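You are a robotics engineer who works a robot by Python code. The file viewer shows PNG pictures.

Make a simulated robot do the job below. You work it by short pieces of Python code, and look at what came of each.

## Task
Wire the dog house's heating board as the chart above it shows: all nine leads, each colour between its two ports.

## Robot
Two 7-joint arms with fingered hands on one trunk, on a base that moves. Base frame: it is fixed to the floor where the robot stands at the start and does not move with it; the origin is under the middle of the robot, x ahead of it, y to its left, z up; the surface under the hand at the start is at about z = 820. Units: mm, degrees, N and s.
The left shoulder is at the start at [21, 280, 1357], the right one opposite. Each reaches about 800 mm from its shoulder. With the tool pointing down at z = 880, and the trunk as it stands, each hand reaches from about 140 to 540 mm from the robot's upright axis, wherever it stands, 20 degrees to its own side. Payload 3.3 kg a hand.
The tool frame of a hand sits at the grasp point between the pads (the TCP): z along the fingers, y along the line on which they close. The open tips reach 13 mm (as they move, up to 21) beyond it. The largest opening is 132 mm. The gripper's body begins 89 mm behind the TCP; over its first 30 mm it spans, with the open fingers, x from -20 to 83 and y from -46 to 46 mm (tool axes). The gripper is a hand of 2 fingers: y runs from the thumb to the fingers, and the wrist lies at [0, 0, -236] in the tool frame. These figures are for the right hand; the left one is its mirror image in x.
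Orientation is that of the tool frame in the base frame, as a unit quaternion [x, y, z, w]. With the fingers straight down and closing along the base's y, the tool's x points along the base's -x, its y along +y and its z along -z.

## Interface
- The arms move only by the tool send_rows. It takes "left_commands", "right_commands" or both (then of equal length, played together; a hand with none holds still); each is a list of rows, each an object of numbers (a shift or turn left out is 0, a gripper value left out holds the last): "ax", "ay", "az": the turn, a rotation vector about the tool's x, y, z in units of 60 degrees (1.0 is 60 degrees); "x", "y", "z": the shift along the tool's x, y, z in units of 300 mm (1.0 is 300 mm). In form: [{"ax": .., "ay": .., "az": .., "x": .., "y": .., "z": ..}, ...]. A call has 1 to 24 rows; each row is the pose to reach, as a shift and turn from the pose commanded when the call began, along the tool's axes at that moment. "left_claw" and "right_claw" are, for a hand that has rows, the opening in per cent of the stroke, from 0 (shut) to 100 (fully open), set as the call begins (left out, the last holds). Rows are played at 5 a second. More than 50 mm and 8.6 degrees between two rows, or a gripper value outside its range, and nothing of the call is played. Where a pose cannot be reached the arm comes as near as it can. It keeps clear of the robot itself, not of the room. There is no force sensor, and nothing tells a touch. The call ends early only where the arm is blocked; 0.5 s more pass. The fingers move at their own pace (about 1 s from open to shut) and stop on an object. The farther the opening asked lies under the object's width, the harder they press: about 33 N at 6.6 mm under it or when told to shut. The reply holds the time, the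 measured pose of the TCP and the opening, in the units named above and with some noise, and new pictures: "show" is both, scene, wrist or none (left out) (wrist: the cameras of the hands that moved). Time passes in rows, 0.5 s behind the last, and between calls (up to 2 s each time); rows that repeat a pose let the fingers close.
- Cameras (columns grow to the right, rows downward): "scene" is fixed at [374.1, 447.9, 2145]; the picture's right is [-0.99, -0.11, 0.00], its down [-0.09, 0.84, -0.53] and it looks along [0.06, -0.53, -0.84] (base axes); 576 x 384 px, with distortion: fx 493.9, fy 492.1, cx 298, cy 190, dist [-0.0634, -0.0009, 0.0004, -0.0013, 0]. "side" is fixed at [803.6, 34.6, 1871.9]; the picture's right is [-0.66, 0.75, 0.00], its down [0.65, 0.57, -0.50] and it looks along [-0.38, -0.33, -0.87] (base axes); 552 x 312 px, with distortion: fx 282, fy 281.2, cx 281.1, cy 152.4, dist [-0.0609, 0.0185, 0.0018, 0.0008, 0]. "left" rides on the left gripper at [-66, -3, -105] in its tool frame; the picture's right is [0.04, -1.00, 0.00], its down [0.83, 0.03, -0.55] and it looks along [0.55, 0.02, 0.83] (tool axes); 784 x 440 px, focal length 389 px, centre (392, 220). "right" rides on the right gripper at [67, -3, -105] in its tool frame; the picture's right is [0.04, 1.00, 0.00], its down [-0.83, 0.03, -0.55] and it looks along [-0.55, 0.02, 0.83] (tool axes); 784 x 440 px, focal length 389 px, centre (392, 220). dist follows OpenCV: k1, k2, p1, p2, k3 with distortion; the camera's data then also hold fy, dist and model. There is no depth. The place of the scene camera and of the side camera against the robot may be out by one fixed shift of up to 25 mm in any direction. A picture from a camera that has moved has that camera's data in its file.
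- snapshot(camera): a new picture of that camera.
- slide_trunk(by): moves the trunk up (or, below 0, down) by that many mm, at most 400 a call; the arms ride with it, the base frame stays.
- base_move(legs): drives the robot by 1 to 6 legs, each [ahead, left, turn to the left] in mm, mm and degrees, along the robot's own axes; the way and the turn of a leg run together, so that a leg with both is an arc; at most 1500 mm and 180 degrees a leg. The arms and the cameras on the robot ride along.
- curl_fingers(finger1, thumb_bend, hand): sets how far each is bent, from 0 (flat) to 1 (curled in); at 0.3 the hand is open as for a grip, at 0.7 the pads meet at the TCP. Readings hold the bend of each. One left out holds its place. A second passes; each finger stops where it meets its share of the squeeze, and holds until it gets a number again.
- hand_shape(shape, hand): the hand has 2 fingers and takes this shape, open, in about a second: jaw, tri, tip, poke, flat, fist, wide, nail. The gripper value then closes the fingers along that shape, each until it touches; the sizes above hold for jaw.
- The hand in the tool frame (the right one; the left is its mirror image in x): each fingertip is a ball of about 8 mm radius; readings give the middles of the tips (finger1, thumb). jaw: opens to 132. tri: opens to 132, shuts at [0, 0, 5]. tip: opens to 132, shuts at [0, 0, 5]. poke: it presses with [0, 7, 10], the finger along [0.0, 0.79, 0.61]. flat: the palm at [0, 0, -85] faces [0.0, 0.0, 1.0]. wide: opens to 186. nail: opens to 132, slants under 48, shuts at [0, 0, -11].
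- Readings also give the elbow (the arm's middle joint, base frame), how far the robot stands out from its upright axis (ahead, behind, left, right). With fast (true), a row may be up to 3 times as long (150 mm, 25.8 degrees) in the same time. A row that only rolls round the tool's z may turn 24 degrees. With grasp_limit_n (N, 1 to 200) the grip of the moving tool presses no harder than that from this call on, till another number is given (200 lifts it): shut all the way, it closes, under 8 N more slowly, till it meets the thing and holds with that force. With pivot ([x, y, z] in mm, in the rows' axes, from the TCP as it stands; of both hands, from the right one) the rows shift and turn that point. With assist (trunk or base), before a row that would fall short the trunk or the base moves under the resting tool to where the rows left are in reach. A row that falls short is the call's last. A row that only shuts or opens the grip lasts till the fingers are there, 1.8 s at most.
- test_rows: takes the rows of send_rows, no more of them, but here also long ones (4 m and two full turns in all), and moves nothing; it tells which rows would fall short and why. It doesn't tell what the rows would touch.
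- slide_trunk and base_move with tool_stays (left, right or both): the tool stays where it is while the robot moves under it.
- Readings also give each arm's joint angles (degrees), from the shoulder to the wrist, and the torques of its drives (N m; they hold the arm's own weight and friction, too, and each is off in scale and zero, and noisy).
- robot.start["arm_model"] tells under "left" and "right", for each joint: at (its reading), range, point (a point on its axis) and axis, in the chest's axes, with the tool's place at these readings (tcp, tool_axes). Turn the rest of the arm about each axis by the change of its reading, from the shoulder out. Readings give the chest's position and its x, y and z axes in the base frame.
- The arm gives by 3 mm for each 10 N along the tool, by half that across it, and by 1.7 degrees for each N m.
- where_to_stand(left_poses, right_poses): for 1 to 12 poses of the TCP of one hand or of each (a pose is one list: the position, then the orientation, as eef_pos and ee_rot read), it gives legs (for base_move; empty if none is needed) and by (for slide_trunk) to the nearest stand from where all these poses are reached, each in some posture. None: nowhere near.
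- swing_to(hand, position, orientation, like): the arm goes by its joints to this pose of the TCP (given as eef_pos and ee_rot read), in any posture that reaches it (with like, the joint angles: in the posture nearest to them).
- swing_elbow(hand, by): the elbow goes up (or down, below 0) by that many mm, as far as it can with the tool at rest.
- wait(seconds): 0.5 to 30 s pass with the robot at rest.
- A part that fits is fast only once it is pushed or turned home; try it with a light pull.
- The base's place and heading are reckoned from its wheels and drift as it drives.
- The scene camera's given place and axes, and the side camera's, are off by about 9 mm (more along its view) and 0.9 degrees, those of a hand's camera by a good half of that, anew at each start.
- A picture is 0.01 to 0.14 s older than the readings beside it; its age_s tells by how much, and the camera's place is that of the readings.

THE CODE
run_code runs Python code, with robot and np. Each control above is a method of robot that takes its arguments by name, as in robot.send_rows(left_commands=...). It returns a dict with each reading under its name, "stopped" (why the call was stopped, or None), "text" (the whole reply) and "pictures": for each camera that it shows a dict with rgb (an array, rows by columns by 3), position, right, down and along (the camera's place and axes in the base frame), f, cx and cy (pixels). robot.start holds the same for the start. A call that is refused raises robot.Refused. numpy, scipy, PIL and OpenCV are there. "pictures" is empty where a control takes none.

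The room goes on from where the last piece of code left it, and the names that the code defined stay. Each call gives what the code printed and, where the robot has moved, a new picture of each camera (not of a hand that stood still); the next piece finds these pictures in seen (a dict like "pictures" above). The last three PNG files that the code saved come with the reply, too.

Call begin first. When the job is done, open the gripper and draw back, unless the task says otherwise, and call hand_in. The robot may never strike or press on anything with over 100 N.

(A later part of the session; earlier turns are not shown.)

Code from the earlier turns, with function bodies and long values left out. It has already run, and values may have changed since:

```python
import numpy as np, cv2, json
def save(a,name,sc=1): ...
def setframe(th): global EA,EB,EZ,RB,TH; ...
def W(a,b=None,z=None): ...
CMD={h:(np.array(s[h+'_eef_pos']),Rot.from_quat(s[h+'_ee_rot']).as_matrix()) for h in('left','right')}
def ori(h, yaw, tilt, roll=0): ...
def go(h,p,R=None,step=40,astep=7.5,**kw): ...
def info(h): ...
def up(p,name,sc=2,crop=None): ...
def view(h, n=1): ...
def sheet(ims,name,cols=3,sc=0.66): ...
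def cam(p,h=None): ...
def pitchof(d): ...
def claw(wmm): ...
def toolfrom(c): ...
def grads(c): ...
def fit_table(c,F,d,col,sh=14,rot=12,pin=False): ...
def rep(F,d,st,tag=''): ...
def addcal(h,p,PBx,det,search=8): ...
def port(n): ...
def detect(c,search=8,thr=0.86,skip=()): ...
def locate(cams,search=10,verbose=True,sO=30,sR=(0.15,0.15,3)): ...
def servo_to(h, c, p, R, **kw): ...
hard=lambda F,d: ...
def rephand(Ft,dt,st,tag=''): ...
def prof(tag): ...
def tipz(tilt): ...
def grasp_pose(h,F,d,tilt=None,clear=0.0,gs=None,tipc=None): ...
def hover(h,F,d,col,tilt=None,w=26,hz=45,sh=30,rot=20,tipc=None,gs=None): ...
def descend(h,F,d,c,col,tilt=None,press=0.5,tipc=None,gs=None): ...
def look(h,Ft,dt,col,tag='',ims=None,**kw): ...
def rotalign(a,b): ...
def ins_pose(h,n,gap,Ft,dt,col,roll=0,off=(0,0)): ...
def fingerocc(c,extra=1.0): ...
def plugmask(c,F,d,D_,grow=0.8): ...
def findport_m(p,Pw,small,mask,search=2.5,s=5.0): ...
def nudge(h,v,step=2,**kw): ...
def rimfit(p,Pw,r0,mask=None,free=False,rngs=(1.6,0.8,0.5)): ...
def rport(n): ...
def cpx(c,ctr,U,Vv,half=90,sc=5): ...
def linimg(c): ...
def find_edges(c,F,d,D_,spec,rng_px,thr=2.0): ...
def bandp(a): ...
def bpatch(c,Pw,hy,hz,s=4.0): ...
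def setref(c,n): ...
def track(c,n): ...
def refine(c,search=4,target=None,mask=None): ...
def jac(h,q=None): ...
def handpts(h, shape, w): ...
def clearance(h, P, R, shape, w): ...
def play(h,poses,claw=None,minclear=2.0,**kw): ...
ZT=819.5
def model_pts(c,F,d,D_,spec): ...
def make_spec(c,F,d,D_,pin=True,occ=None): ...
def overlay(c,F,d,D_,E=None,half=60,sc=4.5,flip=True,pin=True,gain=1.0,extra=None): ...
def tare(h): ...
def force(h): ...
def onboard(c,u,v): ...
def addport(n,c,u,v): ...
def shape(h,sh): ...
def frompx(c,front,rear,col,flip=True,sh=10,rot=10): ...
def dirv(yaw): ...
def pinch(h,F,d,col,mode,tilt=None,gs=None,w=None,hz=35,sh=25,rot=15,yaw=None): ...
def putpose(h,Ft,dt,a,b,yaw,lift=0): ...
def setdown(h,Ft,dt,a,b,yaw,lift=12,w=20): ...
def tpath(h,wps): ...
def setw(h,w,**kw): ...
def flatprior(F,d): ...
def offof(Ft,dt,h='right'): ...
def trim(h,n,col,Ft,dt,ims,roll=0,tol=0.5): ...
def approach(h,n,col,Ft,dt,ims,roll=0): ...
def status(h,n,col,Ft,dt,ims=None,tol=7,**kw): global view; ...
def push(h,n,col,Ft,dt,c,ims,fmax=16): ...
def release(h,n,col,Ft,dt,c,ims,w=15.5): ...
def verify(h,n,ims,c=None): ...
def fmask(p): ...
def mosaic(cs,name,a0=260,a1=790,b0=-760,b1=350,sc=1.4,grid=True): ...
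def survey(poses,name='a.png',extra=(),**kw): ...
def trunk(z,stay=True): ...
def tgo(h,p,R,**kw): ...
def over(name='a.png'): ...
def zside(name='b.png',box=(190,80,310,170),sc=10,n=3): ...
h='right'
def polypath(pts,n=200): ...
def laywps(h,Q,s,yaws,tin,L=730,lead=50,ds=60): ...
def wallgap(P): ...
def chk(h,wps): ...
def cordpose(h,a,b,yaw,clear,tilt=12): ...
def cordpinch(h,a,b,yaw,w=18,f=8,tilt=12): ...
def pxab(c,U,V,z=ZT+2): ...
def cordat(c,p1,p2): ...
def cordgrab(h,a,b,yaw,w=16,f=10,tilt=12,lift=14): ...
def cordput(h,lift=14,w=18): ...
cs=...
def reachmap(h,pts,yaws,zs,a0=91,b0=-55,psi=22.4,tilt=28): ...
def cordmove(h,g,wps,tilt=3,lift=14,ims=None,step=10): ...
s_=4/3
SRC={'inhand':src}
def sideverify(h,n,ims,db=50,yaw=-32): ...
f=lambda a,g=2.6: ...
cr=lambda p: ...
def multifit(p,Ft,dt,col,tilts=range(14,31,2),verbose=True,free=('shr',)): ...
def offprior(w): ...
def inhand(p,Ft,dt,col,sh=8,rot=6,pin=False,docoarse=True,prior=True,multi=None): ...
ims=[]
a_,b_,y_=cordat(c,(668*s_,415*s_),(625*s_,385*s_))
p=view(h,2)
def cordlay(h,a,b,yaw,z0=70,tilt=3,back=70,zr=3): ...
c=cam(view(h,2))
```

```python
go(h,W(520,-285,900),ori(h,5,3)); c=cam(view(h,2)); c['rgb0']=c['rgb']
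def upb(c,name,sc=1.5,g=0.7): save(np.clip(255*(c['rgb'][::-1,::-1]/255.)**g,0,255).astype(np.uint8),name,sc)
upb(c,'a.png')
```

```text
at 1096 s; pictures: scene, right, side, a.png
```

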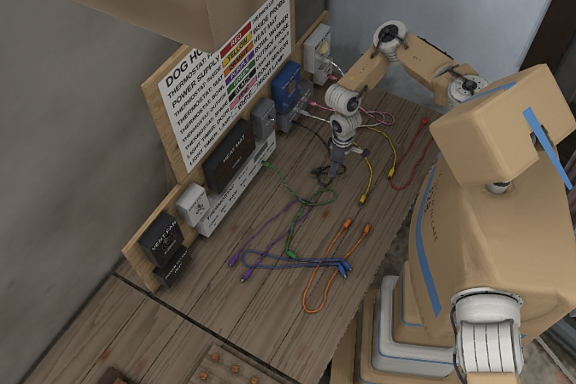

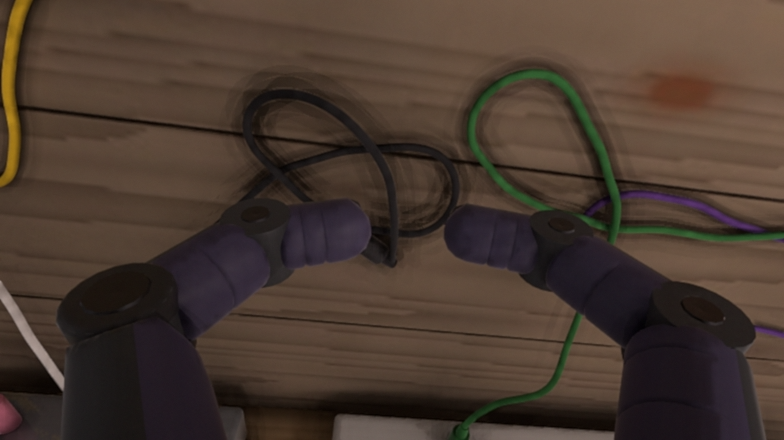

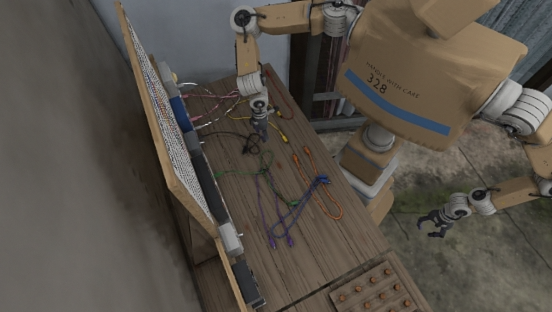

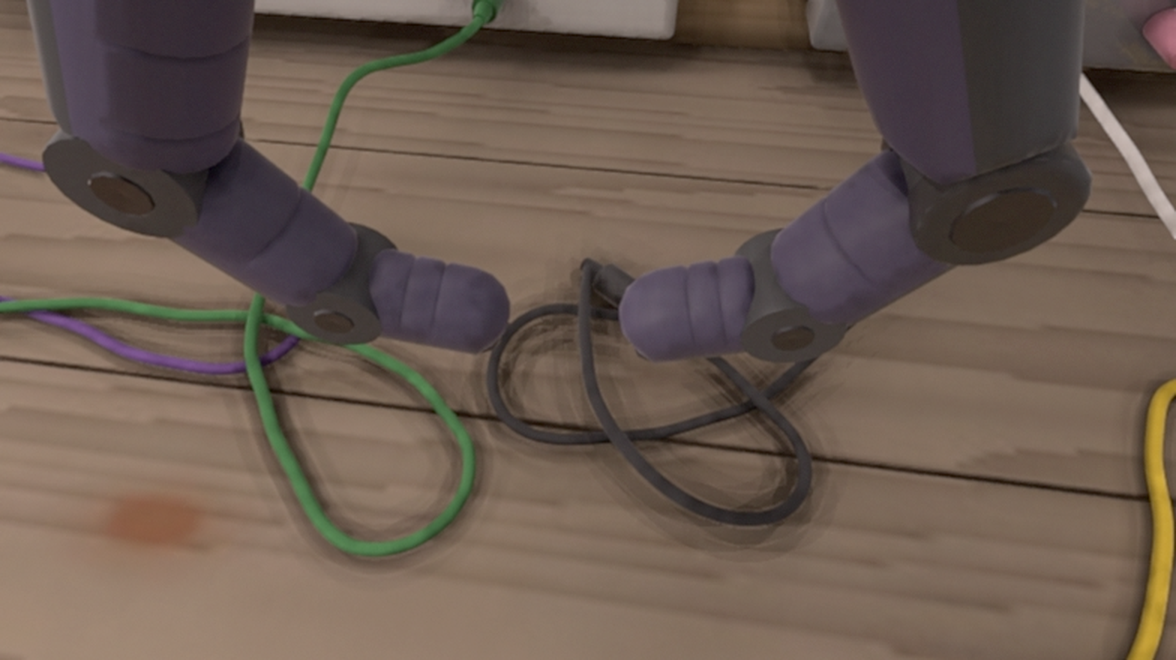

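```python
A=pxab(c,586*s_,262*s_,ZT+8); print('hinge',A)
A1,A2=pxab(c,585*s_,335*s_,ZT+10),pxab(c,594*s_,385*s_,ZT+10); m=(A1+A2)/2; y_=np.degrees(np.arctan2(*(A1-A2)[::-1])); print(m,y_)
c1=cordpinch(h,m[0],m[1],y_,w=16,tilt=3); upb(c1,'a.png',1.2)
```

```text
hinge [ 607.55482423 -277.52300855]
[ 561.11527609 -285.19492998] 16.288522731161088
F [ 0.  0. -1.]
at 1100 s; pictures: scene, right, side, a.png
```

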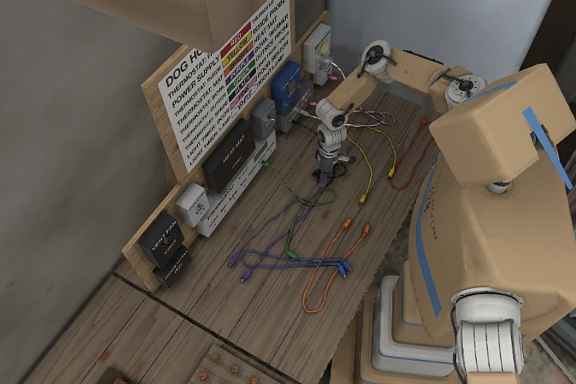

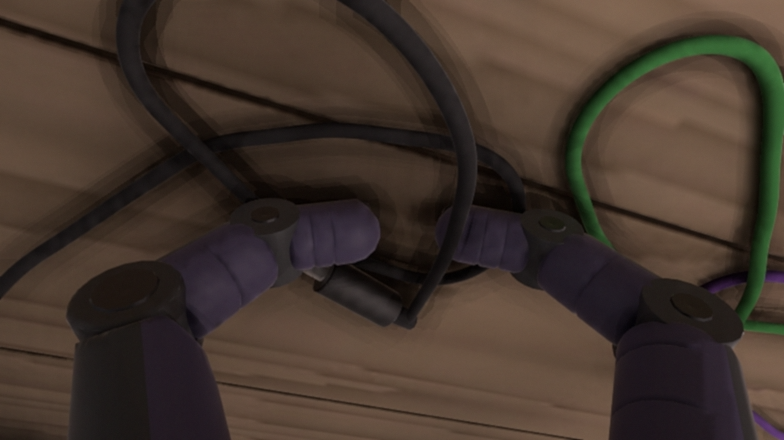

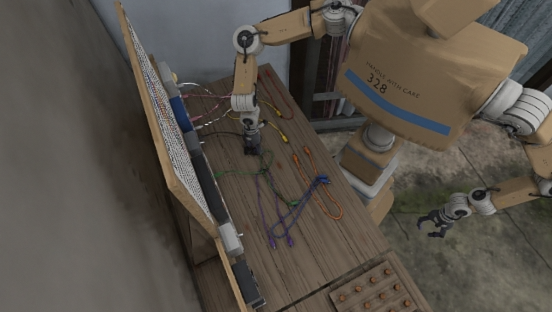

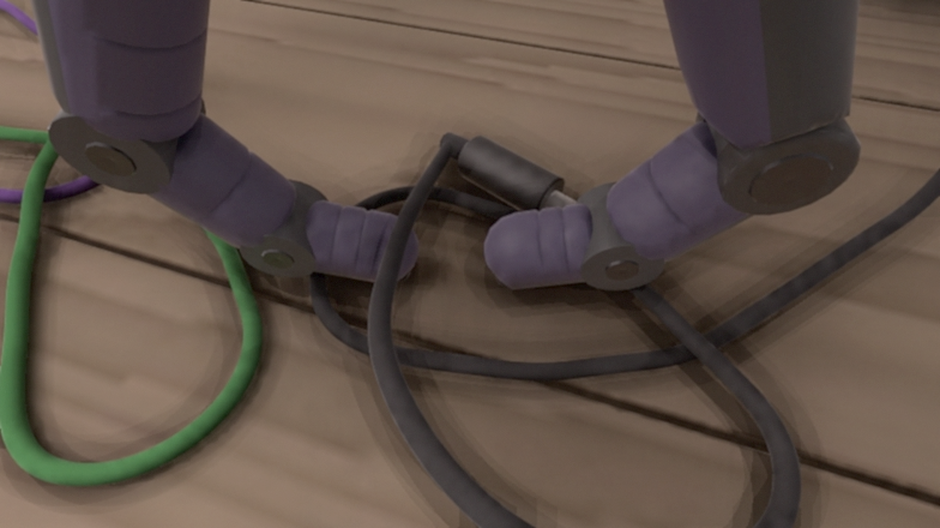

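```python
R=CMD[h][1]; left=np.cross(EZ,dirv(y_))
go(h,CMD[h][0]+left*13,step=4); go(h,CMD[h][0]+EZ*15,step=4); c1=cam(view(h,2)); upb(c1,'a.png',1.2)
```

```text
at 1103 s; pictures: scene, right, side, a.png
```

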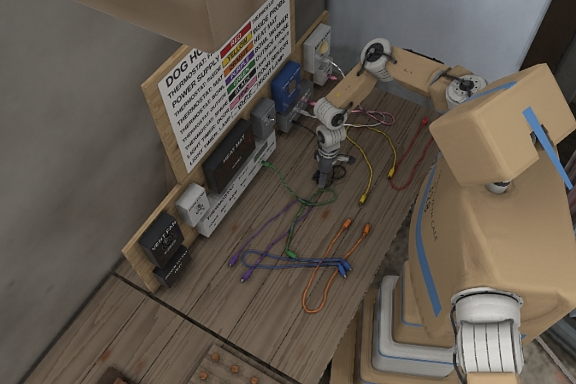

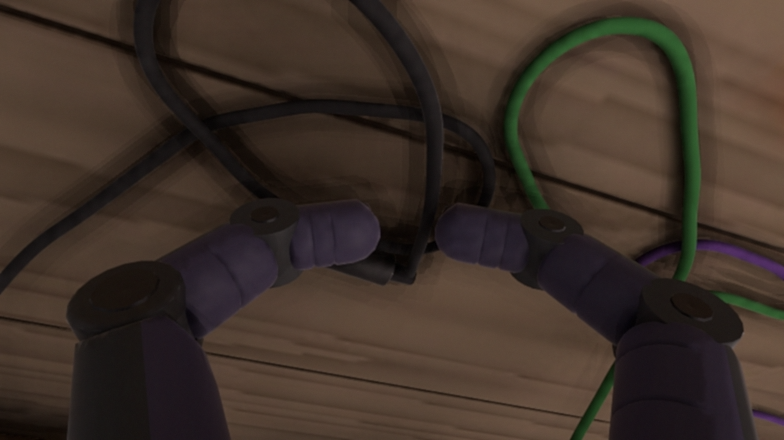

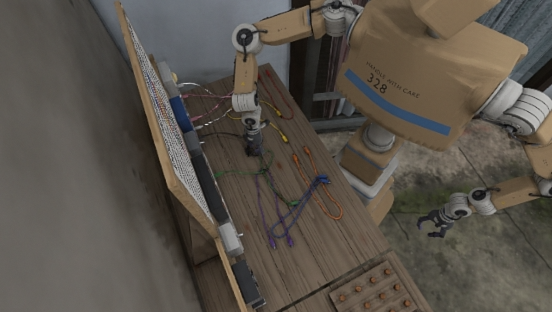

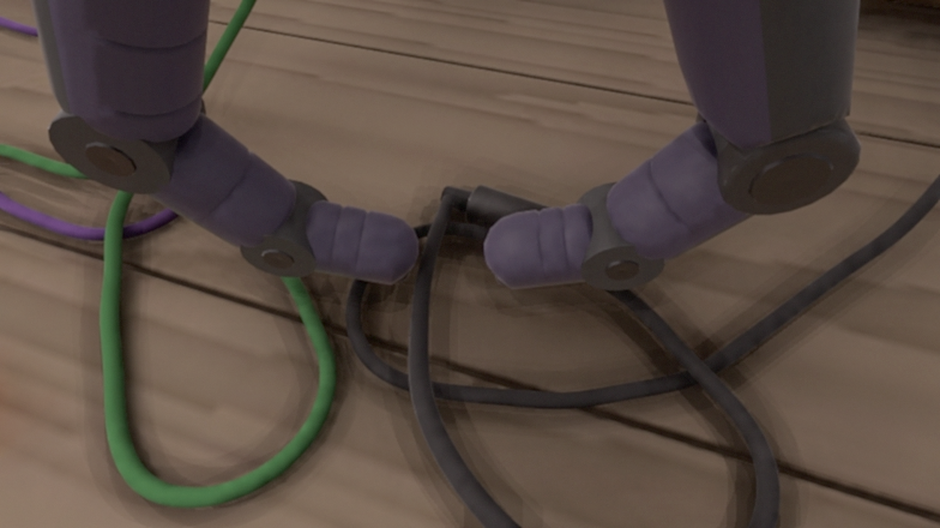

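```python
go(h,CMD[h][0]-EZ*2+left*3,step=4); play(h,[CMD[h]]*6,claw=0,grasp_limit_n=10); go(h,CMD[h][0]+EZ*50,step=8); go(h,CMD[h][0]+W(70,15,12),step=10)
c1=cam(view(h,2)); upb(c1,'a.png',1.2); info(h); zside(box=(200,100,310,190),sc=8)
```

```text
right abz [ 626.7 -256.2  893.5] cmd [ 628.5 -255.4  894. ] w 0.1 q [79.8, 44.8, -110.4, 77.5, -59.0, -3.7, 40.2] elbow [ 491. -393. 1298.] t 1109.9
at 1111 s; pictures: scene, right, side, a.png, b.png
```

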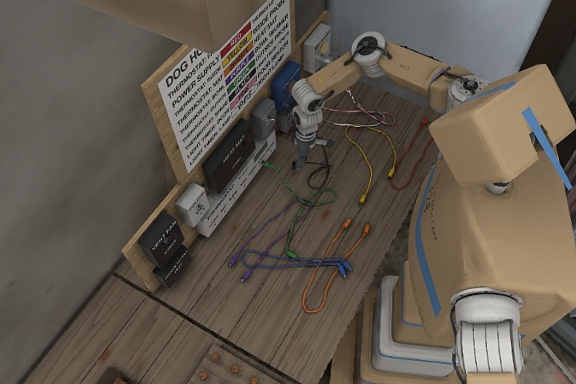

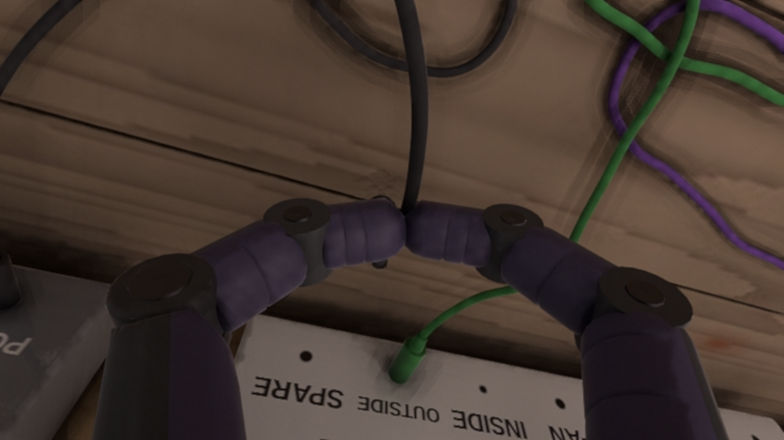

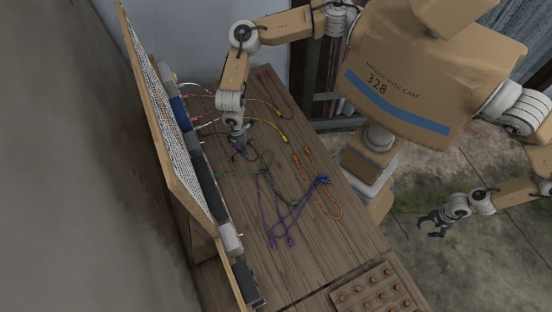

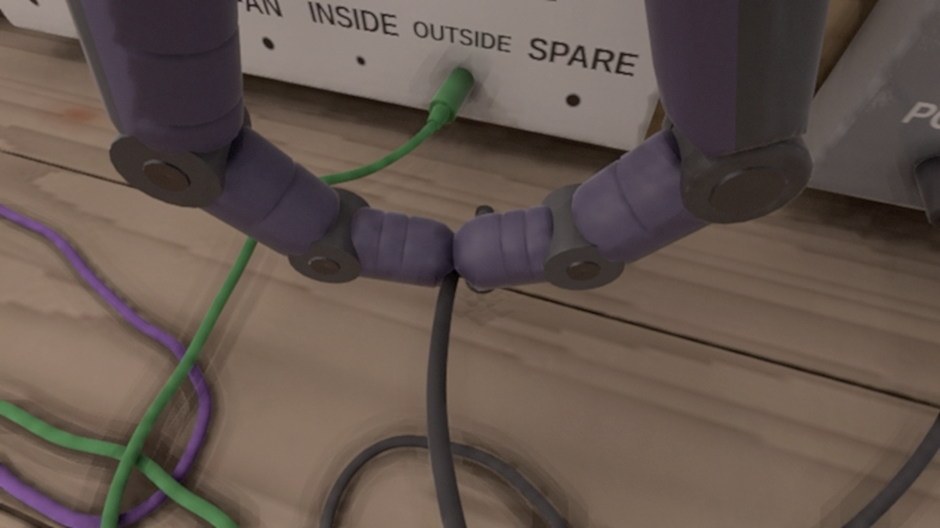

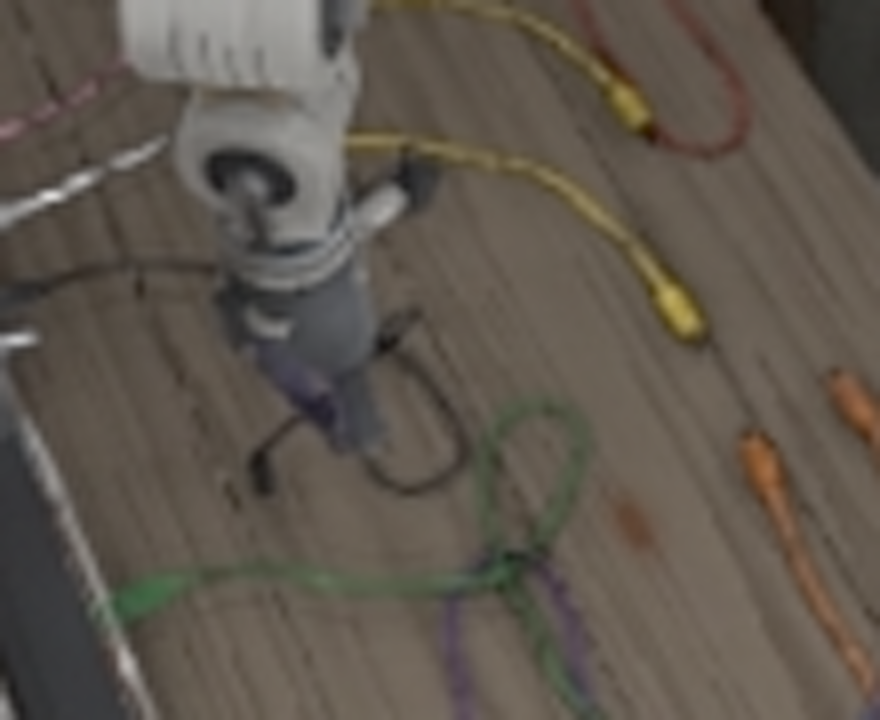

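```python
def tiplay(h,a,b,yaw,z0=75,tilt=3):
    u=np.array([np.cos(np.radians(yaw)),np.sin(np.radians(yaw))]); k=z0/75
    for bk,z in [(0,z0),(3,z0-14),(12,z0-24),(26,42*k),(42,28*k),(58,14),(68,6)]:
        x=np.array([a,b])-u*bk; go(h,*cordpose(h,x[0],x[1],yaw,z,tilt),step=7)
    return x
x=tiplay(h,668,-272,8); c1=cam(view(h,2)); upb(c1,'a.png',1.2)
```

```text
at 1119 s; pictures: scene, right, side, a.png
```

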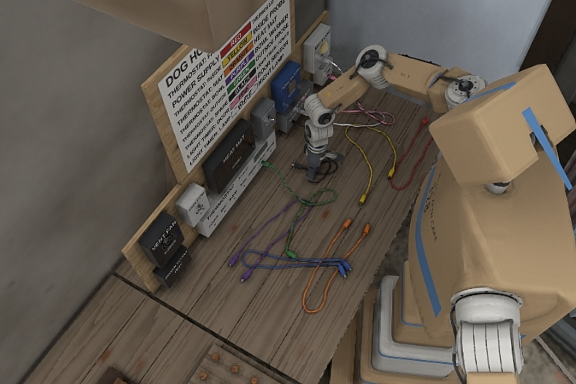

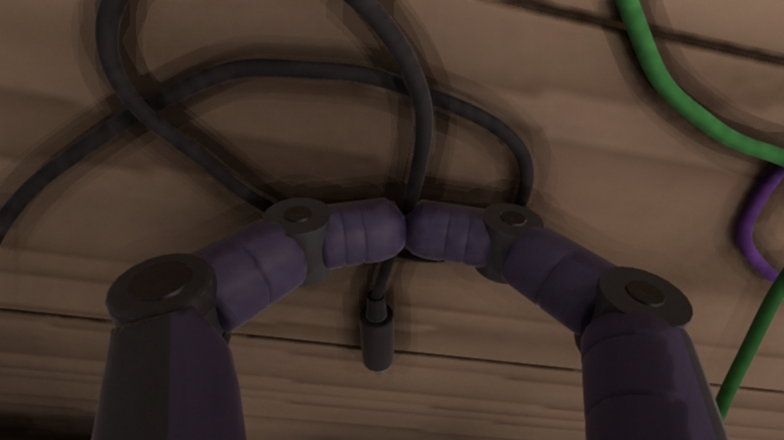

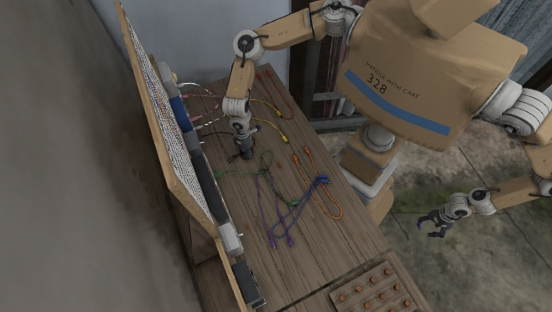

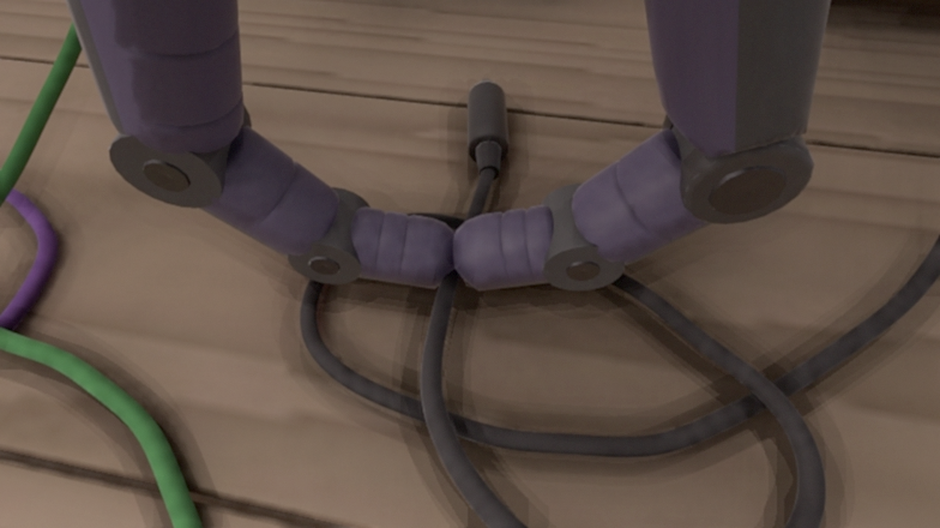

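```python
play(h,[CMD[h]]*4,claw=claw(26)); go(h,CMD[h][0]+EZ*45,step=8); go(h,W(650,-280,875),ori(h,8,24),step=15); c=cam(view(h,2)); upb(c,'a.png',1.0)
F,d,st=fit_table(c,W(684,-278,826),dirv(10),'black',45,30); rep(F,d,st)
```

```text
F [ 667.4 -274.6  826.3] yaw 30.2 pitch 1.3 n 27 inl 17 med 0.36
at 1124 s; pictures: scene, right, side, a.png
```

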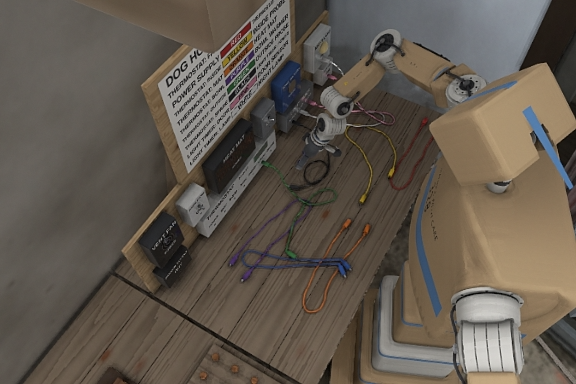

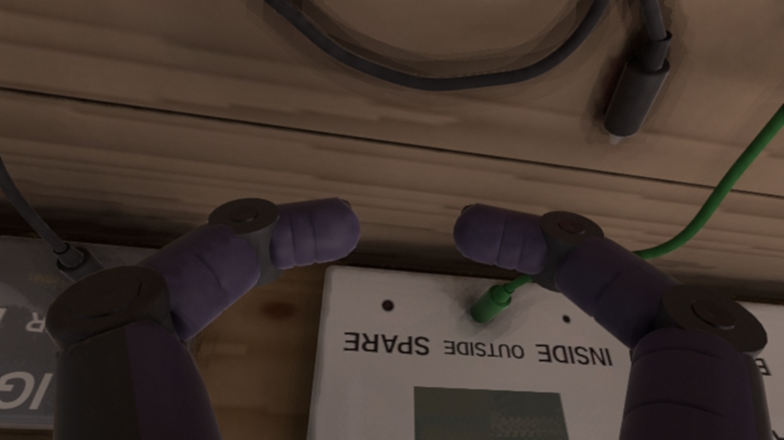

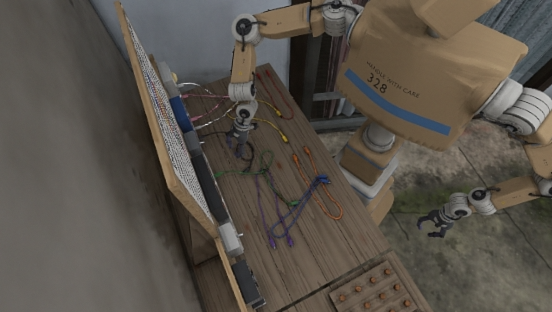

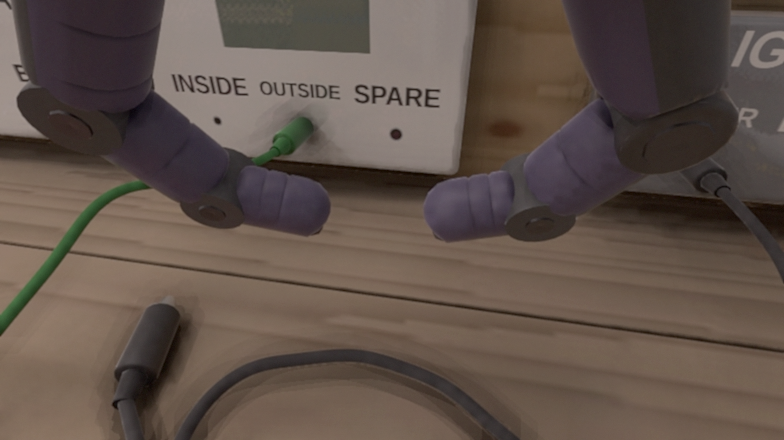

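```python
F,d=frompx(c,(620,122),(645,68),'black',flip=False); locate([c])
Ft,dt,ims=pinch(h,F,d,'black','nail'); sheet(ims,'a.png',3,0.8)
```

```text
black F [ 640.9 -195.7  825.4] yaw 20.5 pitch -1.5 n 87 inl 53 med 0.30
locate [2] shift [ 1.7  0.4 -0.5] rot [-0.   -0.    0.33] max res 0.1 O [ 757.  -265.8  862.9]
hover F [ 641.6 -193.9  825.6] yaw 20.0 pitch -0.9 n 95 inl 51 med 0.28
Traceback (most recent call last):
  File "code146", line 2, in <module>
    Ft,dt,ims=pinch(h,F,d,'black','nail'); sheet(ims,'a.png',3,0.8)
              ~~~~~^^^^^^^^^^^^^^^^^^^^^^
RuntimeError: poor fit
at 1126 s; pictures: scene, right, side, a.png
```

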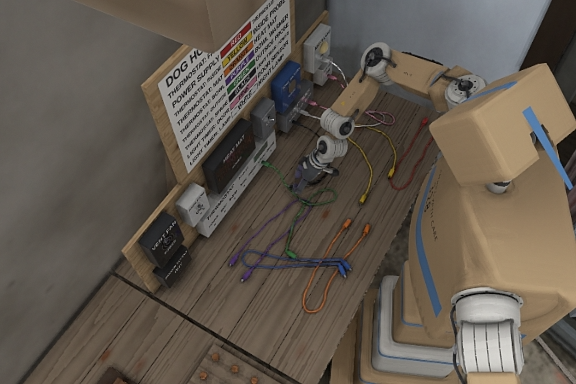

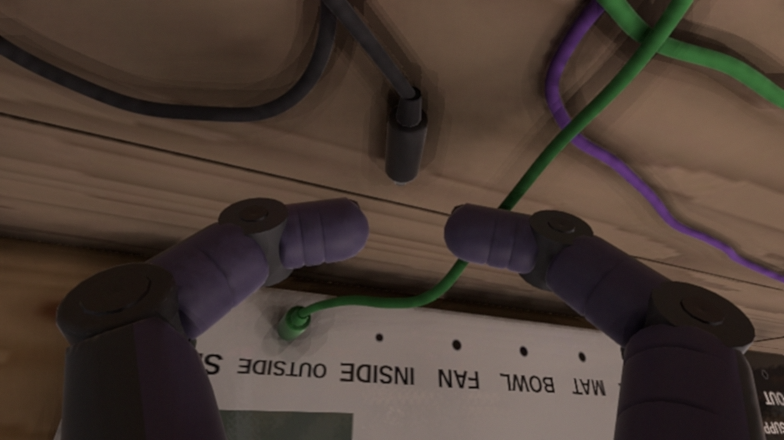

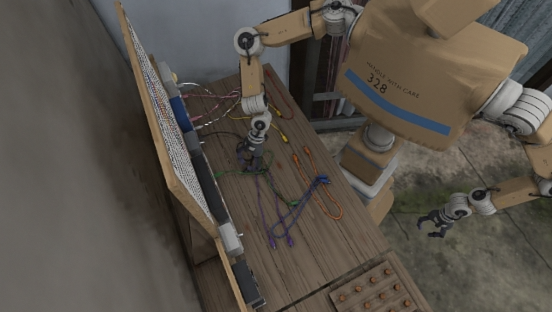

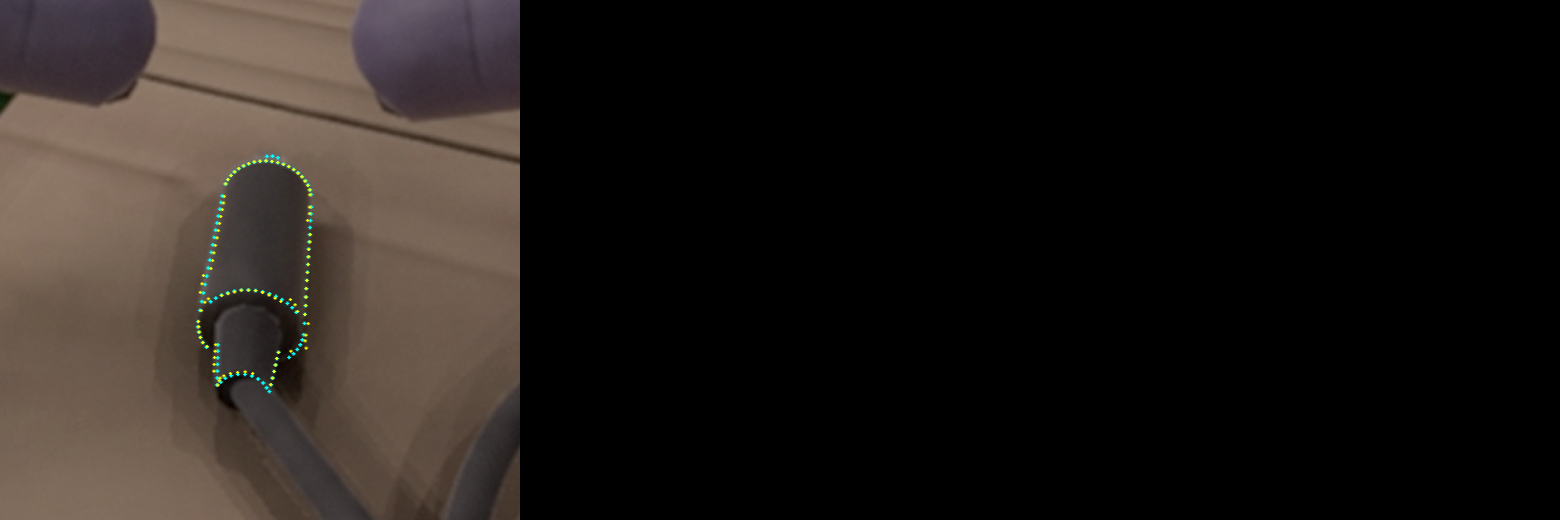

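```python
SRC['pinch']=SRC['pinch'].replace("st['inl']<0.6*st['n']","st['inl']<0.42*st['n']"); exec(SRC['pinch'])
c=cam(view(h,1)); locate([c]+cs[:1])
Ft,dt,ims=pinch(h,F,d,'black','nail'); ims=ims[-2:]
go(h,W(640,-215,865),ori(h,15,28),step=15); go(h,W(685,-266,875),ori(h,0,28),step=18,astep=6)
Ft,dt,p=look(h,Ft,dt,'black','held',None)
Ft,dt,c,e=approach(h,'T_SPARE','black',Ft,dt,ims); sheet(ims,'a.png',4,0.75); info(h)
```

```text
locate [4, 8] shift [-1.   0.1  0.9] rot [-0.01 -0.02 -0.29] max res 1.1 O [ 756.  -265.7  863.8]
hover F [ 641.9 -193.9  825.5] yaw 20.1 pitch -0.9 n 95 inl 55 med 0.31
near F [ 640.3 -193.6  825.4] yaw 20.0 pitch -0.9 n 95 inl 64 med 0.23
down: along 0.7 side -0.3 up 5.0 z 830.5 lag 0.4 F [ 1.  0. -3.]
held (w0 8.1) Ft [-15.9   -0.7    4.02] tilt 28.6 side -0.6 gs 21.1 off [2.6 0.6 4.8] n 62 inl 39 med 0.24 w 5.3
held Ft [-16.05  -0.63   3.97] tilt 28.3 side -0.5 gs 21.2 off [2.6 0.6 4.8] n 58 inl 35 med 0.34 w 5.3
 TIP [-28.    2.5  -2.1] y/p 0.2 0.2 | tilt 28.3 gs 21.1 off 5.5 fit 34/56 w 5.2 | 2 (0.98, 47, 0) res 1.9 lag [ 2.  -2.4  2.1] F [-0.  0.  0.]
 TIP [-20.6  -0.6  -0.3] y/p -0.7 -1.3 | tilt 29.4 gs 21.5 off 5.3 fit 33/48 w 5.2 | 1 (0.98, 48, 0) res 0.1 lag [ 1.9 -2.   2. ] F [ 1.  0. -1.]
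 TIP [-7.2 -1.3  0.7] y/p -1.2 0.3 | tilt 28.8 gs 21.7 off 5.2 fit 33/45 w 5.2 | 0 (None, 12, 3) res 1.7 lag [ 1.4 -1.5  1.6] F [ 0. -0. -1.]
 TIP [-3.9 -0.1  0.4] y/p -1.0 -0.3 | tilt 29.4 gs 21.7 off 5.3 fit 36/49 w 5.2 | 1 (None, None, 3) res 3.0 lag [ 1.7 -1.8  1.2] F [-1. -0.  1.]
 TIP [-3.2  0.4 -0.2] y/p -1.0 -0.3 | tilt 29.5 gs 21.7 off 5.3 fit 34/47 w 5.2 | 1 (None, None, 3) res 1.1 lag [ 2.  -2.3  1.6] F [ 0. -0. -0.]
right abz [ 727.8 -265.8  860.3] cmd [ 729.2 -266.5  861.2] w 5.2 q [67.6, 44.7, -107.2, 70.1, -32.5, -25.3, 42.2] elbow [ 478. -397. 1255.] t 1145.6
at 1146 s; pictures: scene, right, side, a.png
```

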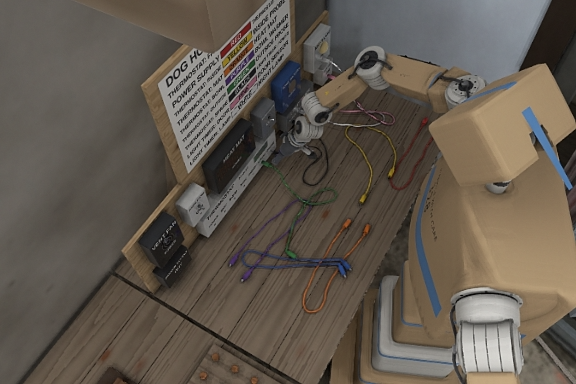

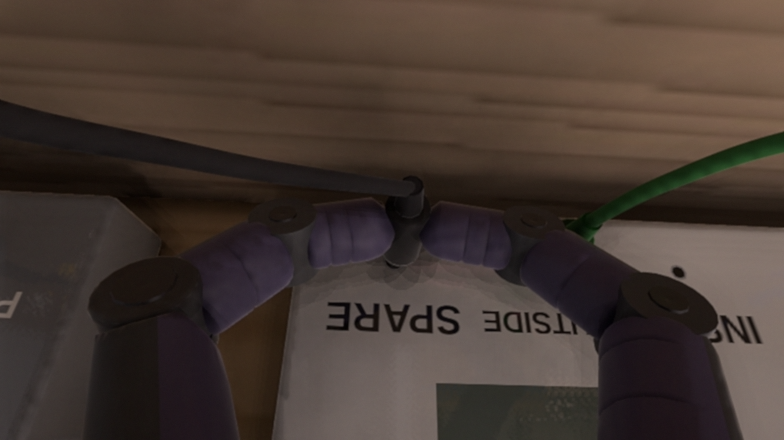

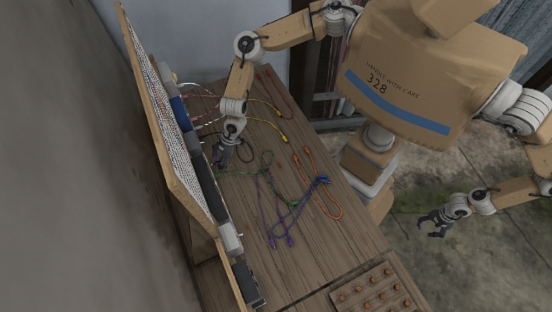

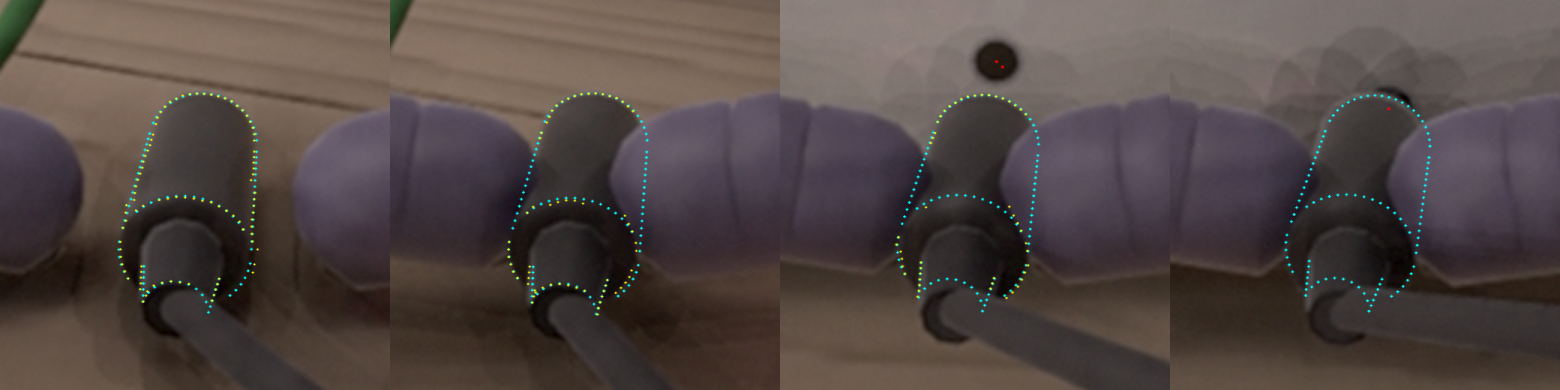

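```python
ims=[]; Ft,dt,c,e,ok=push(h,'T_SPARE','black',Ft,dt,c,ims)
if ok:
    release(h,'T_SPARE','black',Ft,dt,c,ims); sideverify(h,'T_SPARE',ims,db=-50,yaw=32)
sheet(ims,'a.png',3,0.9); info(h)
```

```text
depth/force -2.1/2 -0.4/0 0.4/1 1.9/3 2.3/3 3.2/5 4.1/5 4.8/8 5.6/10 6.3/10 9.7/9 10.1/10 10.3/12 10.9/16 10.8/17
TIP [10.8  0.2 -0.1] y/p -0.2 0.5 | tilt 28.2 gs 21.1 off 5.8 fit 27/44 w 4.4 | 1 (None, None, 3) res 1.0 lag [10.7 -1.3  1.5] F [17.  3.  2.]
seated 10.8 of 9.25
pull TIP [10.3  0.1  0. ] y/p -0.5 0.3 | tilt 28.8 gs 21.3 off 6.0 fit 30/50 w 3.6 | 1 (None, None, 3) res 0.9 lag [ 1.  -1.4  1. ] F [-2.  2.  1.]
T_SPARE black gap to face -0.06 fit 52 93 ports 2
right abz [ 685.9 -314.7  896.1] cmd [ 688.  -315.7  897.8] w 20.3 q [74.5, 63.9, -111.5, 83.0, -29.3, -6.7, 8.1] elbow [ 445. -481. 1294.] t 1174.1
at 1174 s; pictures: scene, right, side, a.png
```

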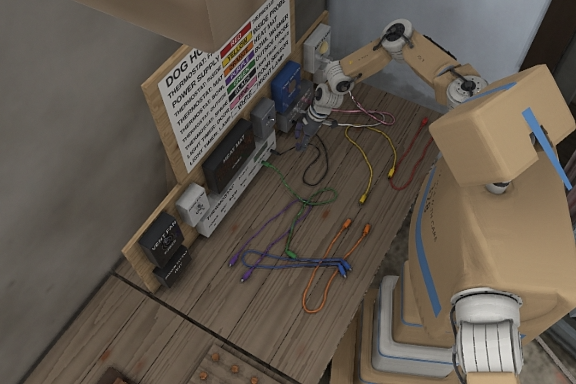

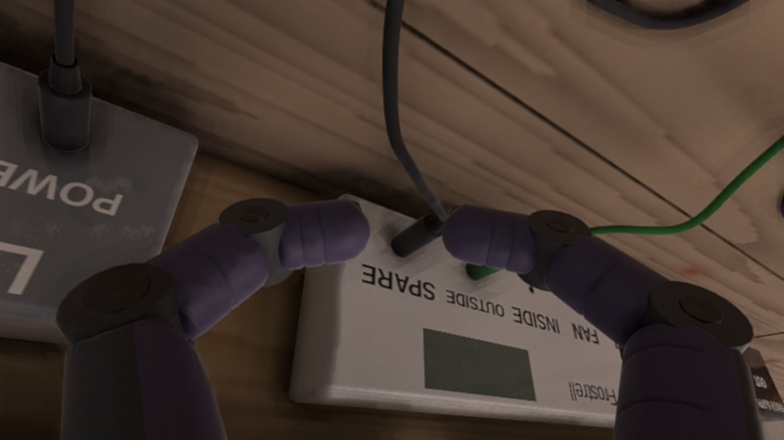

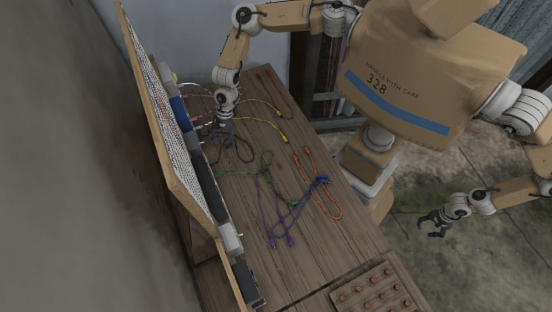

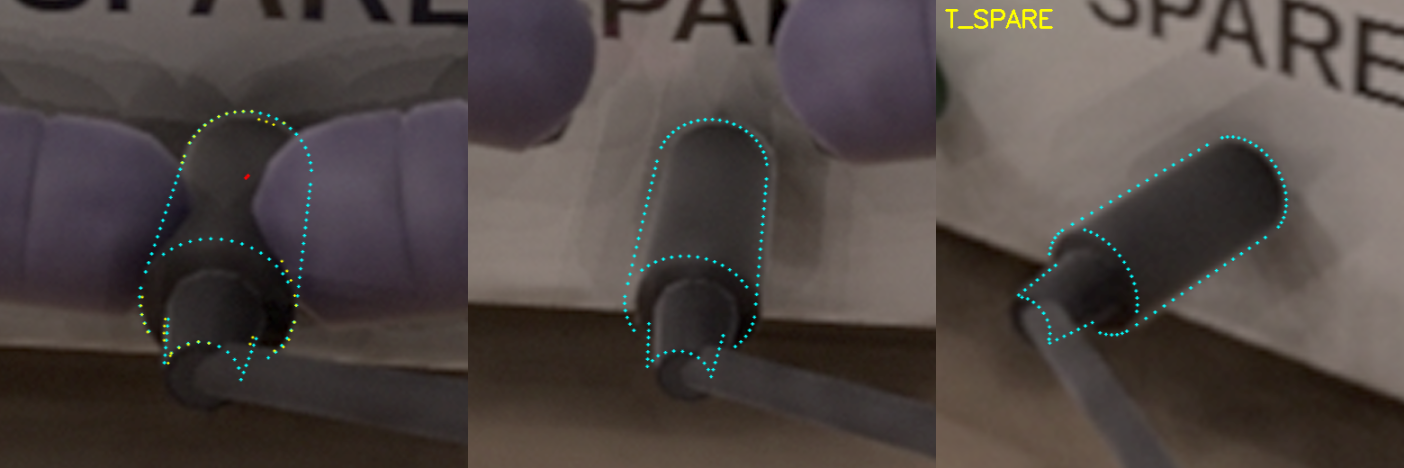

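```python
go(h,W(600,-200,950),ori(h,50,15),step=30); go(h,W(525,-10,915),ori(h,110,8),step=30)
c=cam(view(h,2)); upb(c,'a.png',1.5,0.85)
```

```text
at 1179 s; pictures: scene, right, side, a.png
```

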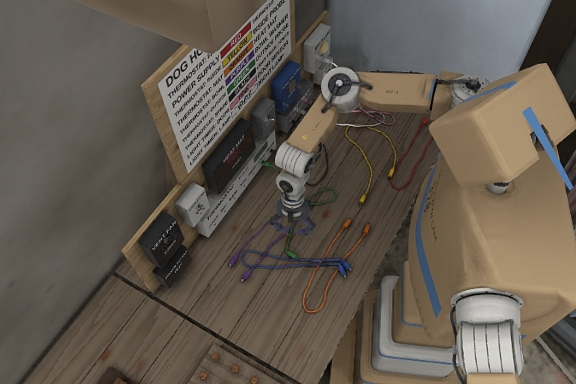

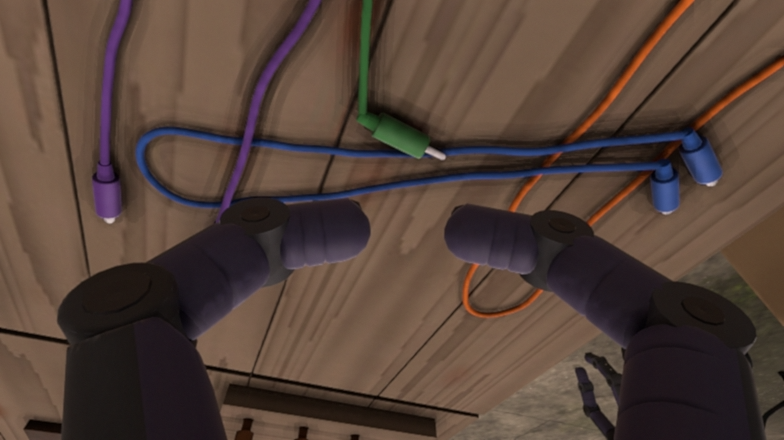

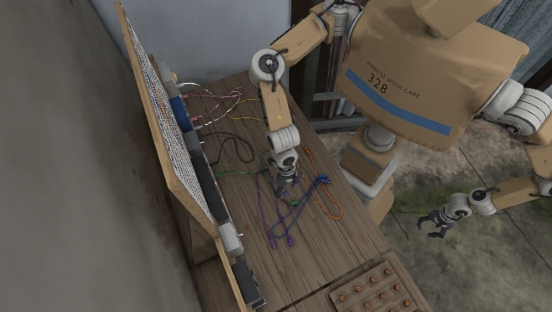

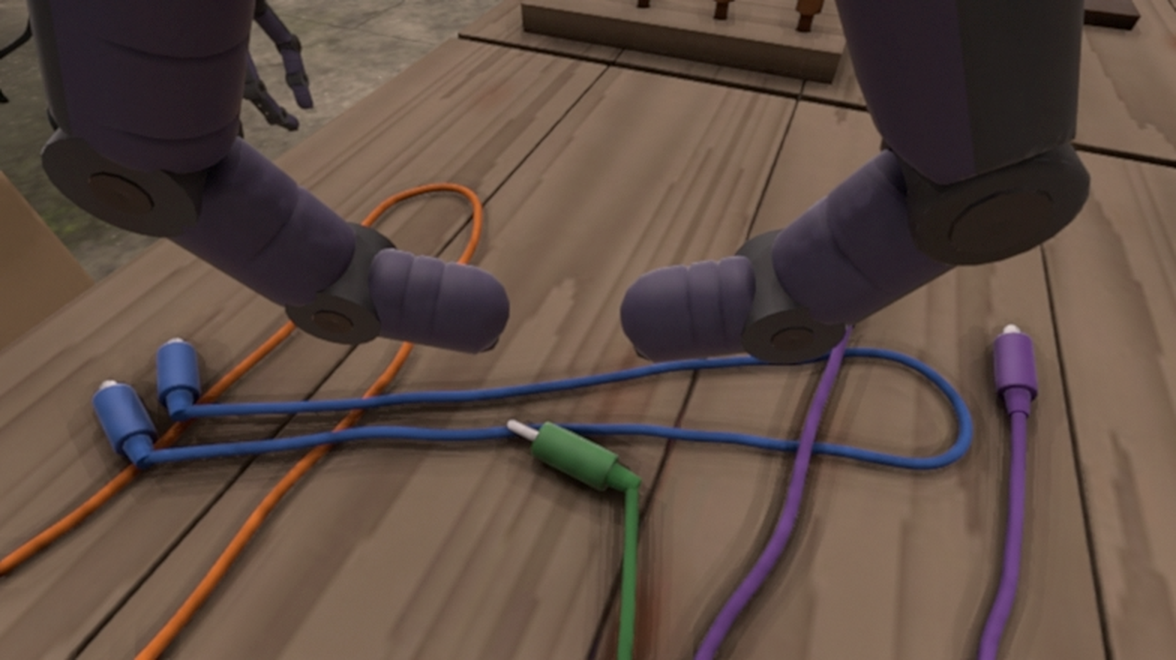

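```python
print(pxab(c,637*s_,483*s_,ZT+6))
a_,b_,y_=cordat(c,(627*s_,625*s_),(630*s_,570*s_))
c1=cordgrab(h,a_,b_,y_,tilt=3)
wps=[cordpose(h,a_+3,b_-5,y_,78,3),cordpose(h,590,-70,60,80,3),cordpose(h,668,-85,5,76,3),cordpose(h,600,-90,5,6,3)]; chk(h,wps)
for P,R in wps[:3]: go(h,P,R,step=12,astep=6)
x=tiplay(h,668,-85,5); c1=cam(view(h,1))
play(h,[CMD[h]]*4,claw=claw(26)); go(h,CMD[h][0]+EZ*45,step=8); go(h,W(645,-90,890),ori(h,5,18),step=15); c=cam(view(h,2)); upb(c,'a.png',1.0)
```

```text
[536.68918021  13.28112372]
cord [546. -21.] 107
F [-0. -0. -1.]
[549. -25. 897.] e 0.0 m 24 [  81.    9. -115.   64.  -60.    4.  -26.] elbow [ 486. -207. 1293.] wall 580 762
[590. -70. 899.] e 0.0 m 17 [  76.   17. -101.   61.  -67.   -4.    6.] elbow [ 493. -247. 1276.] wall 544 728
[669. -85. 895.] e 0.0 m 8 [  76.   -2. -139.   19.  -52.   35.   59.] elbow [ 460. -167. 1262.] wall 612 741
[601. -90. 825.] e 0.0 m 24 [  66.   10. -102.   40.  -59.   -5.   49.] elbow [ 468. -222. 1228.] wall 562 719
every row is in reach
at 1207 s; pictures: scene, right, side, a.png
```

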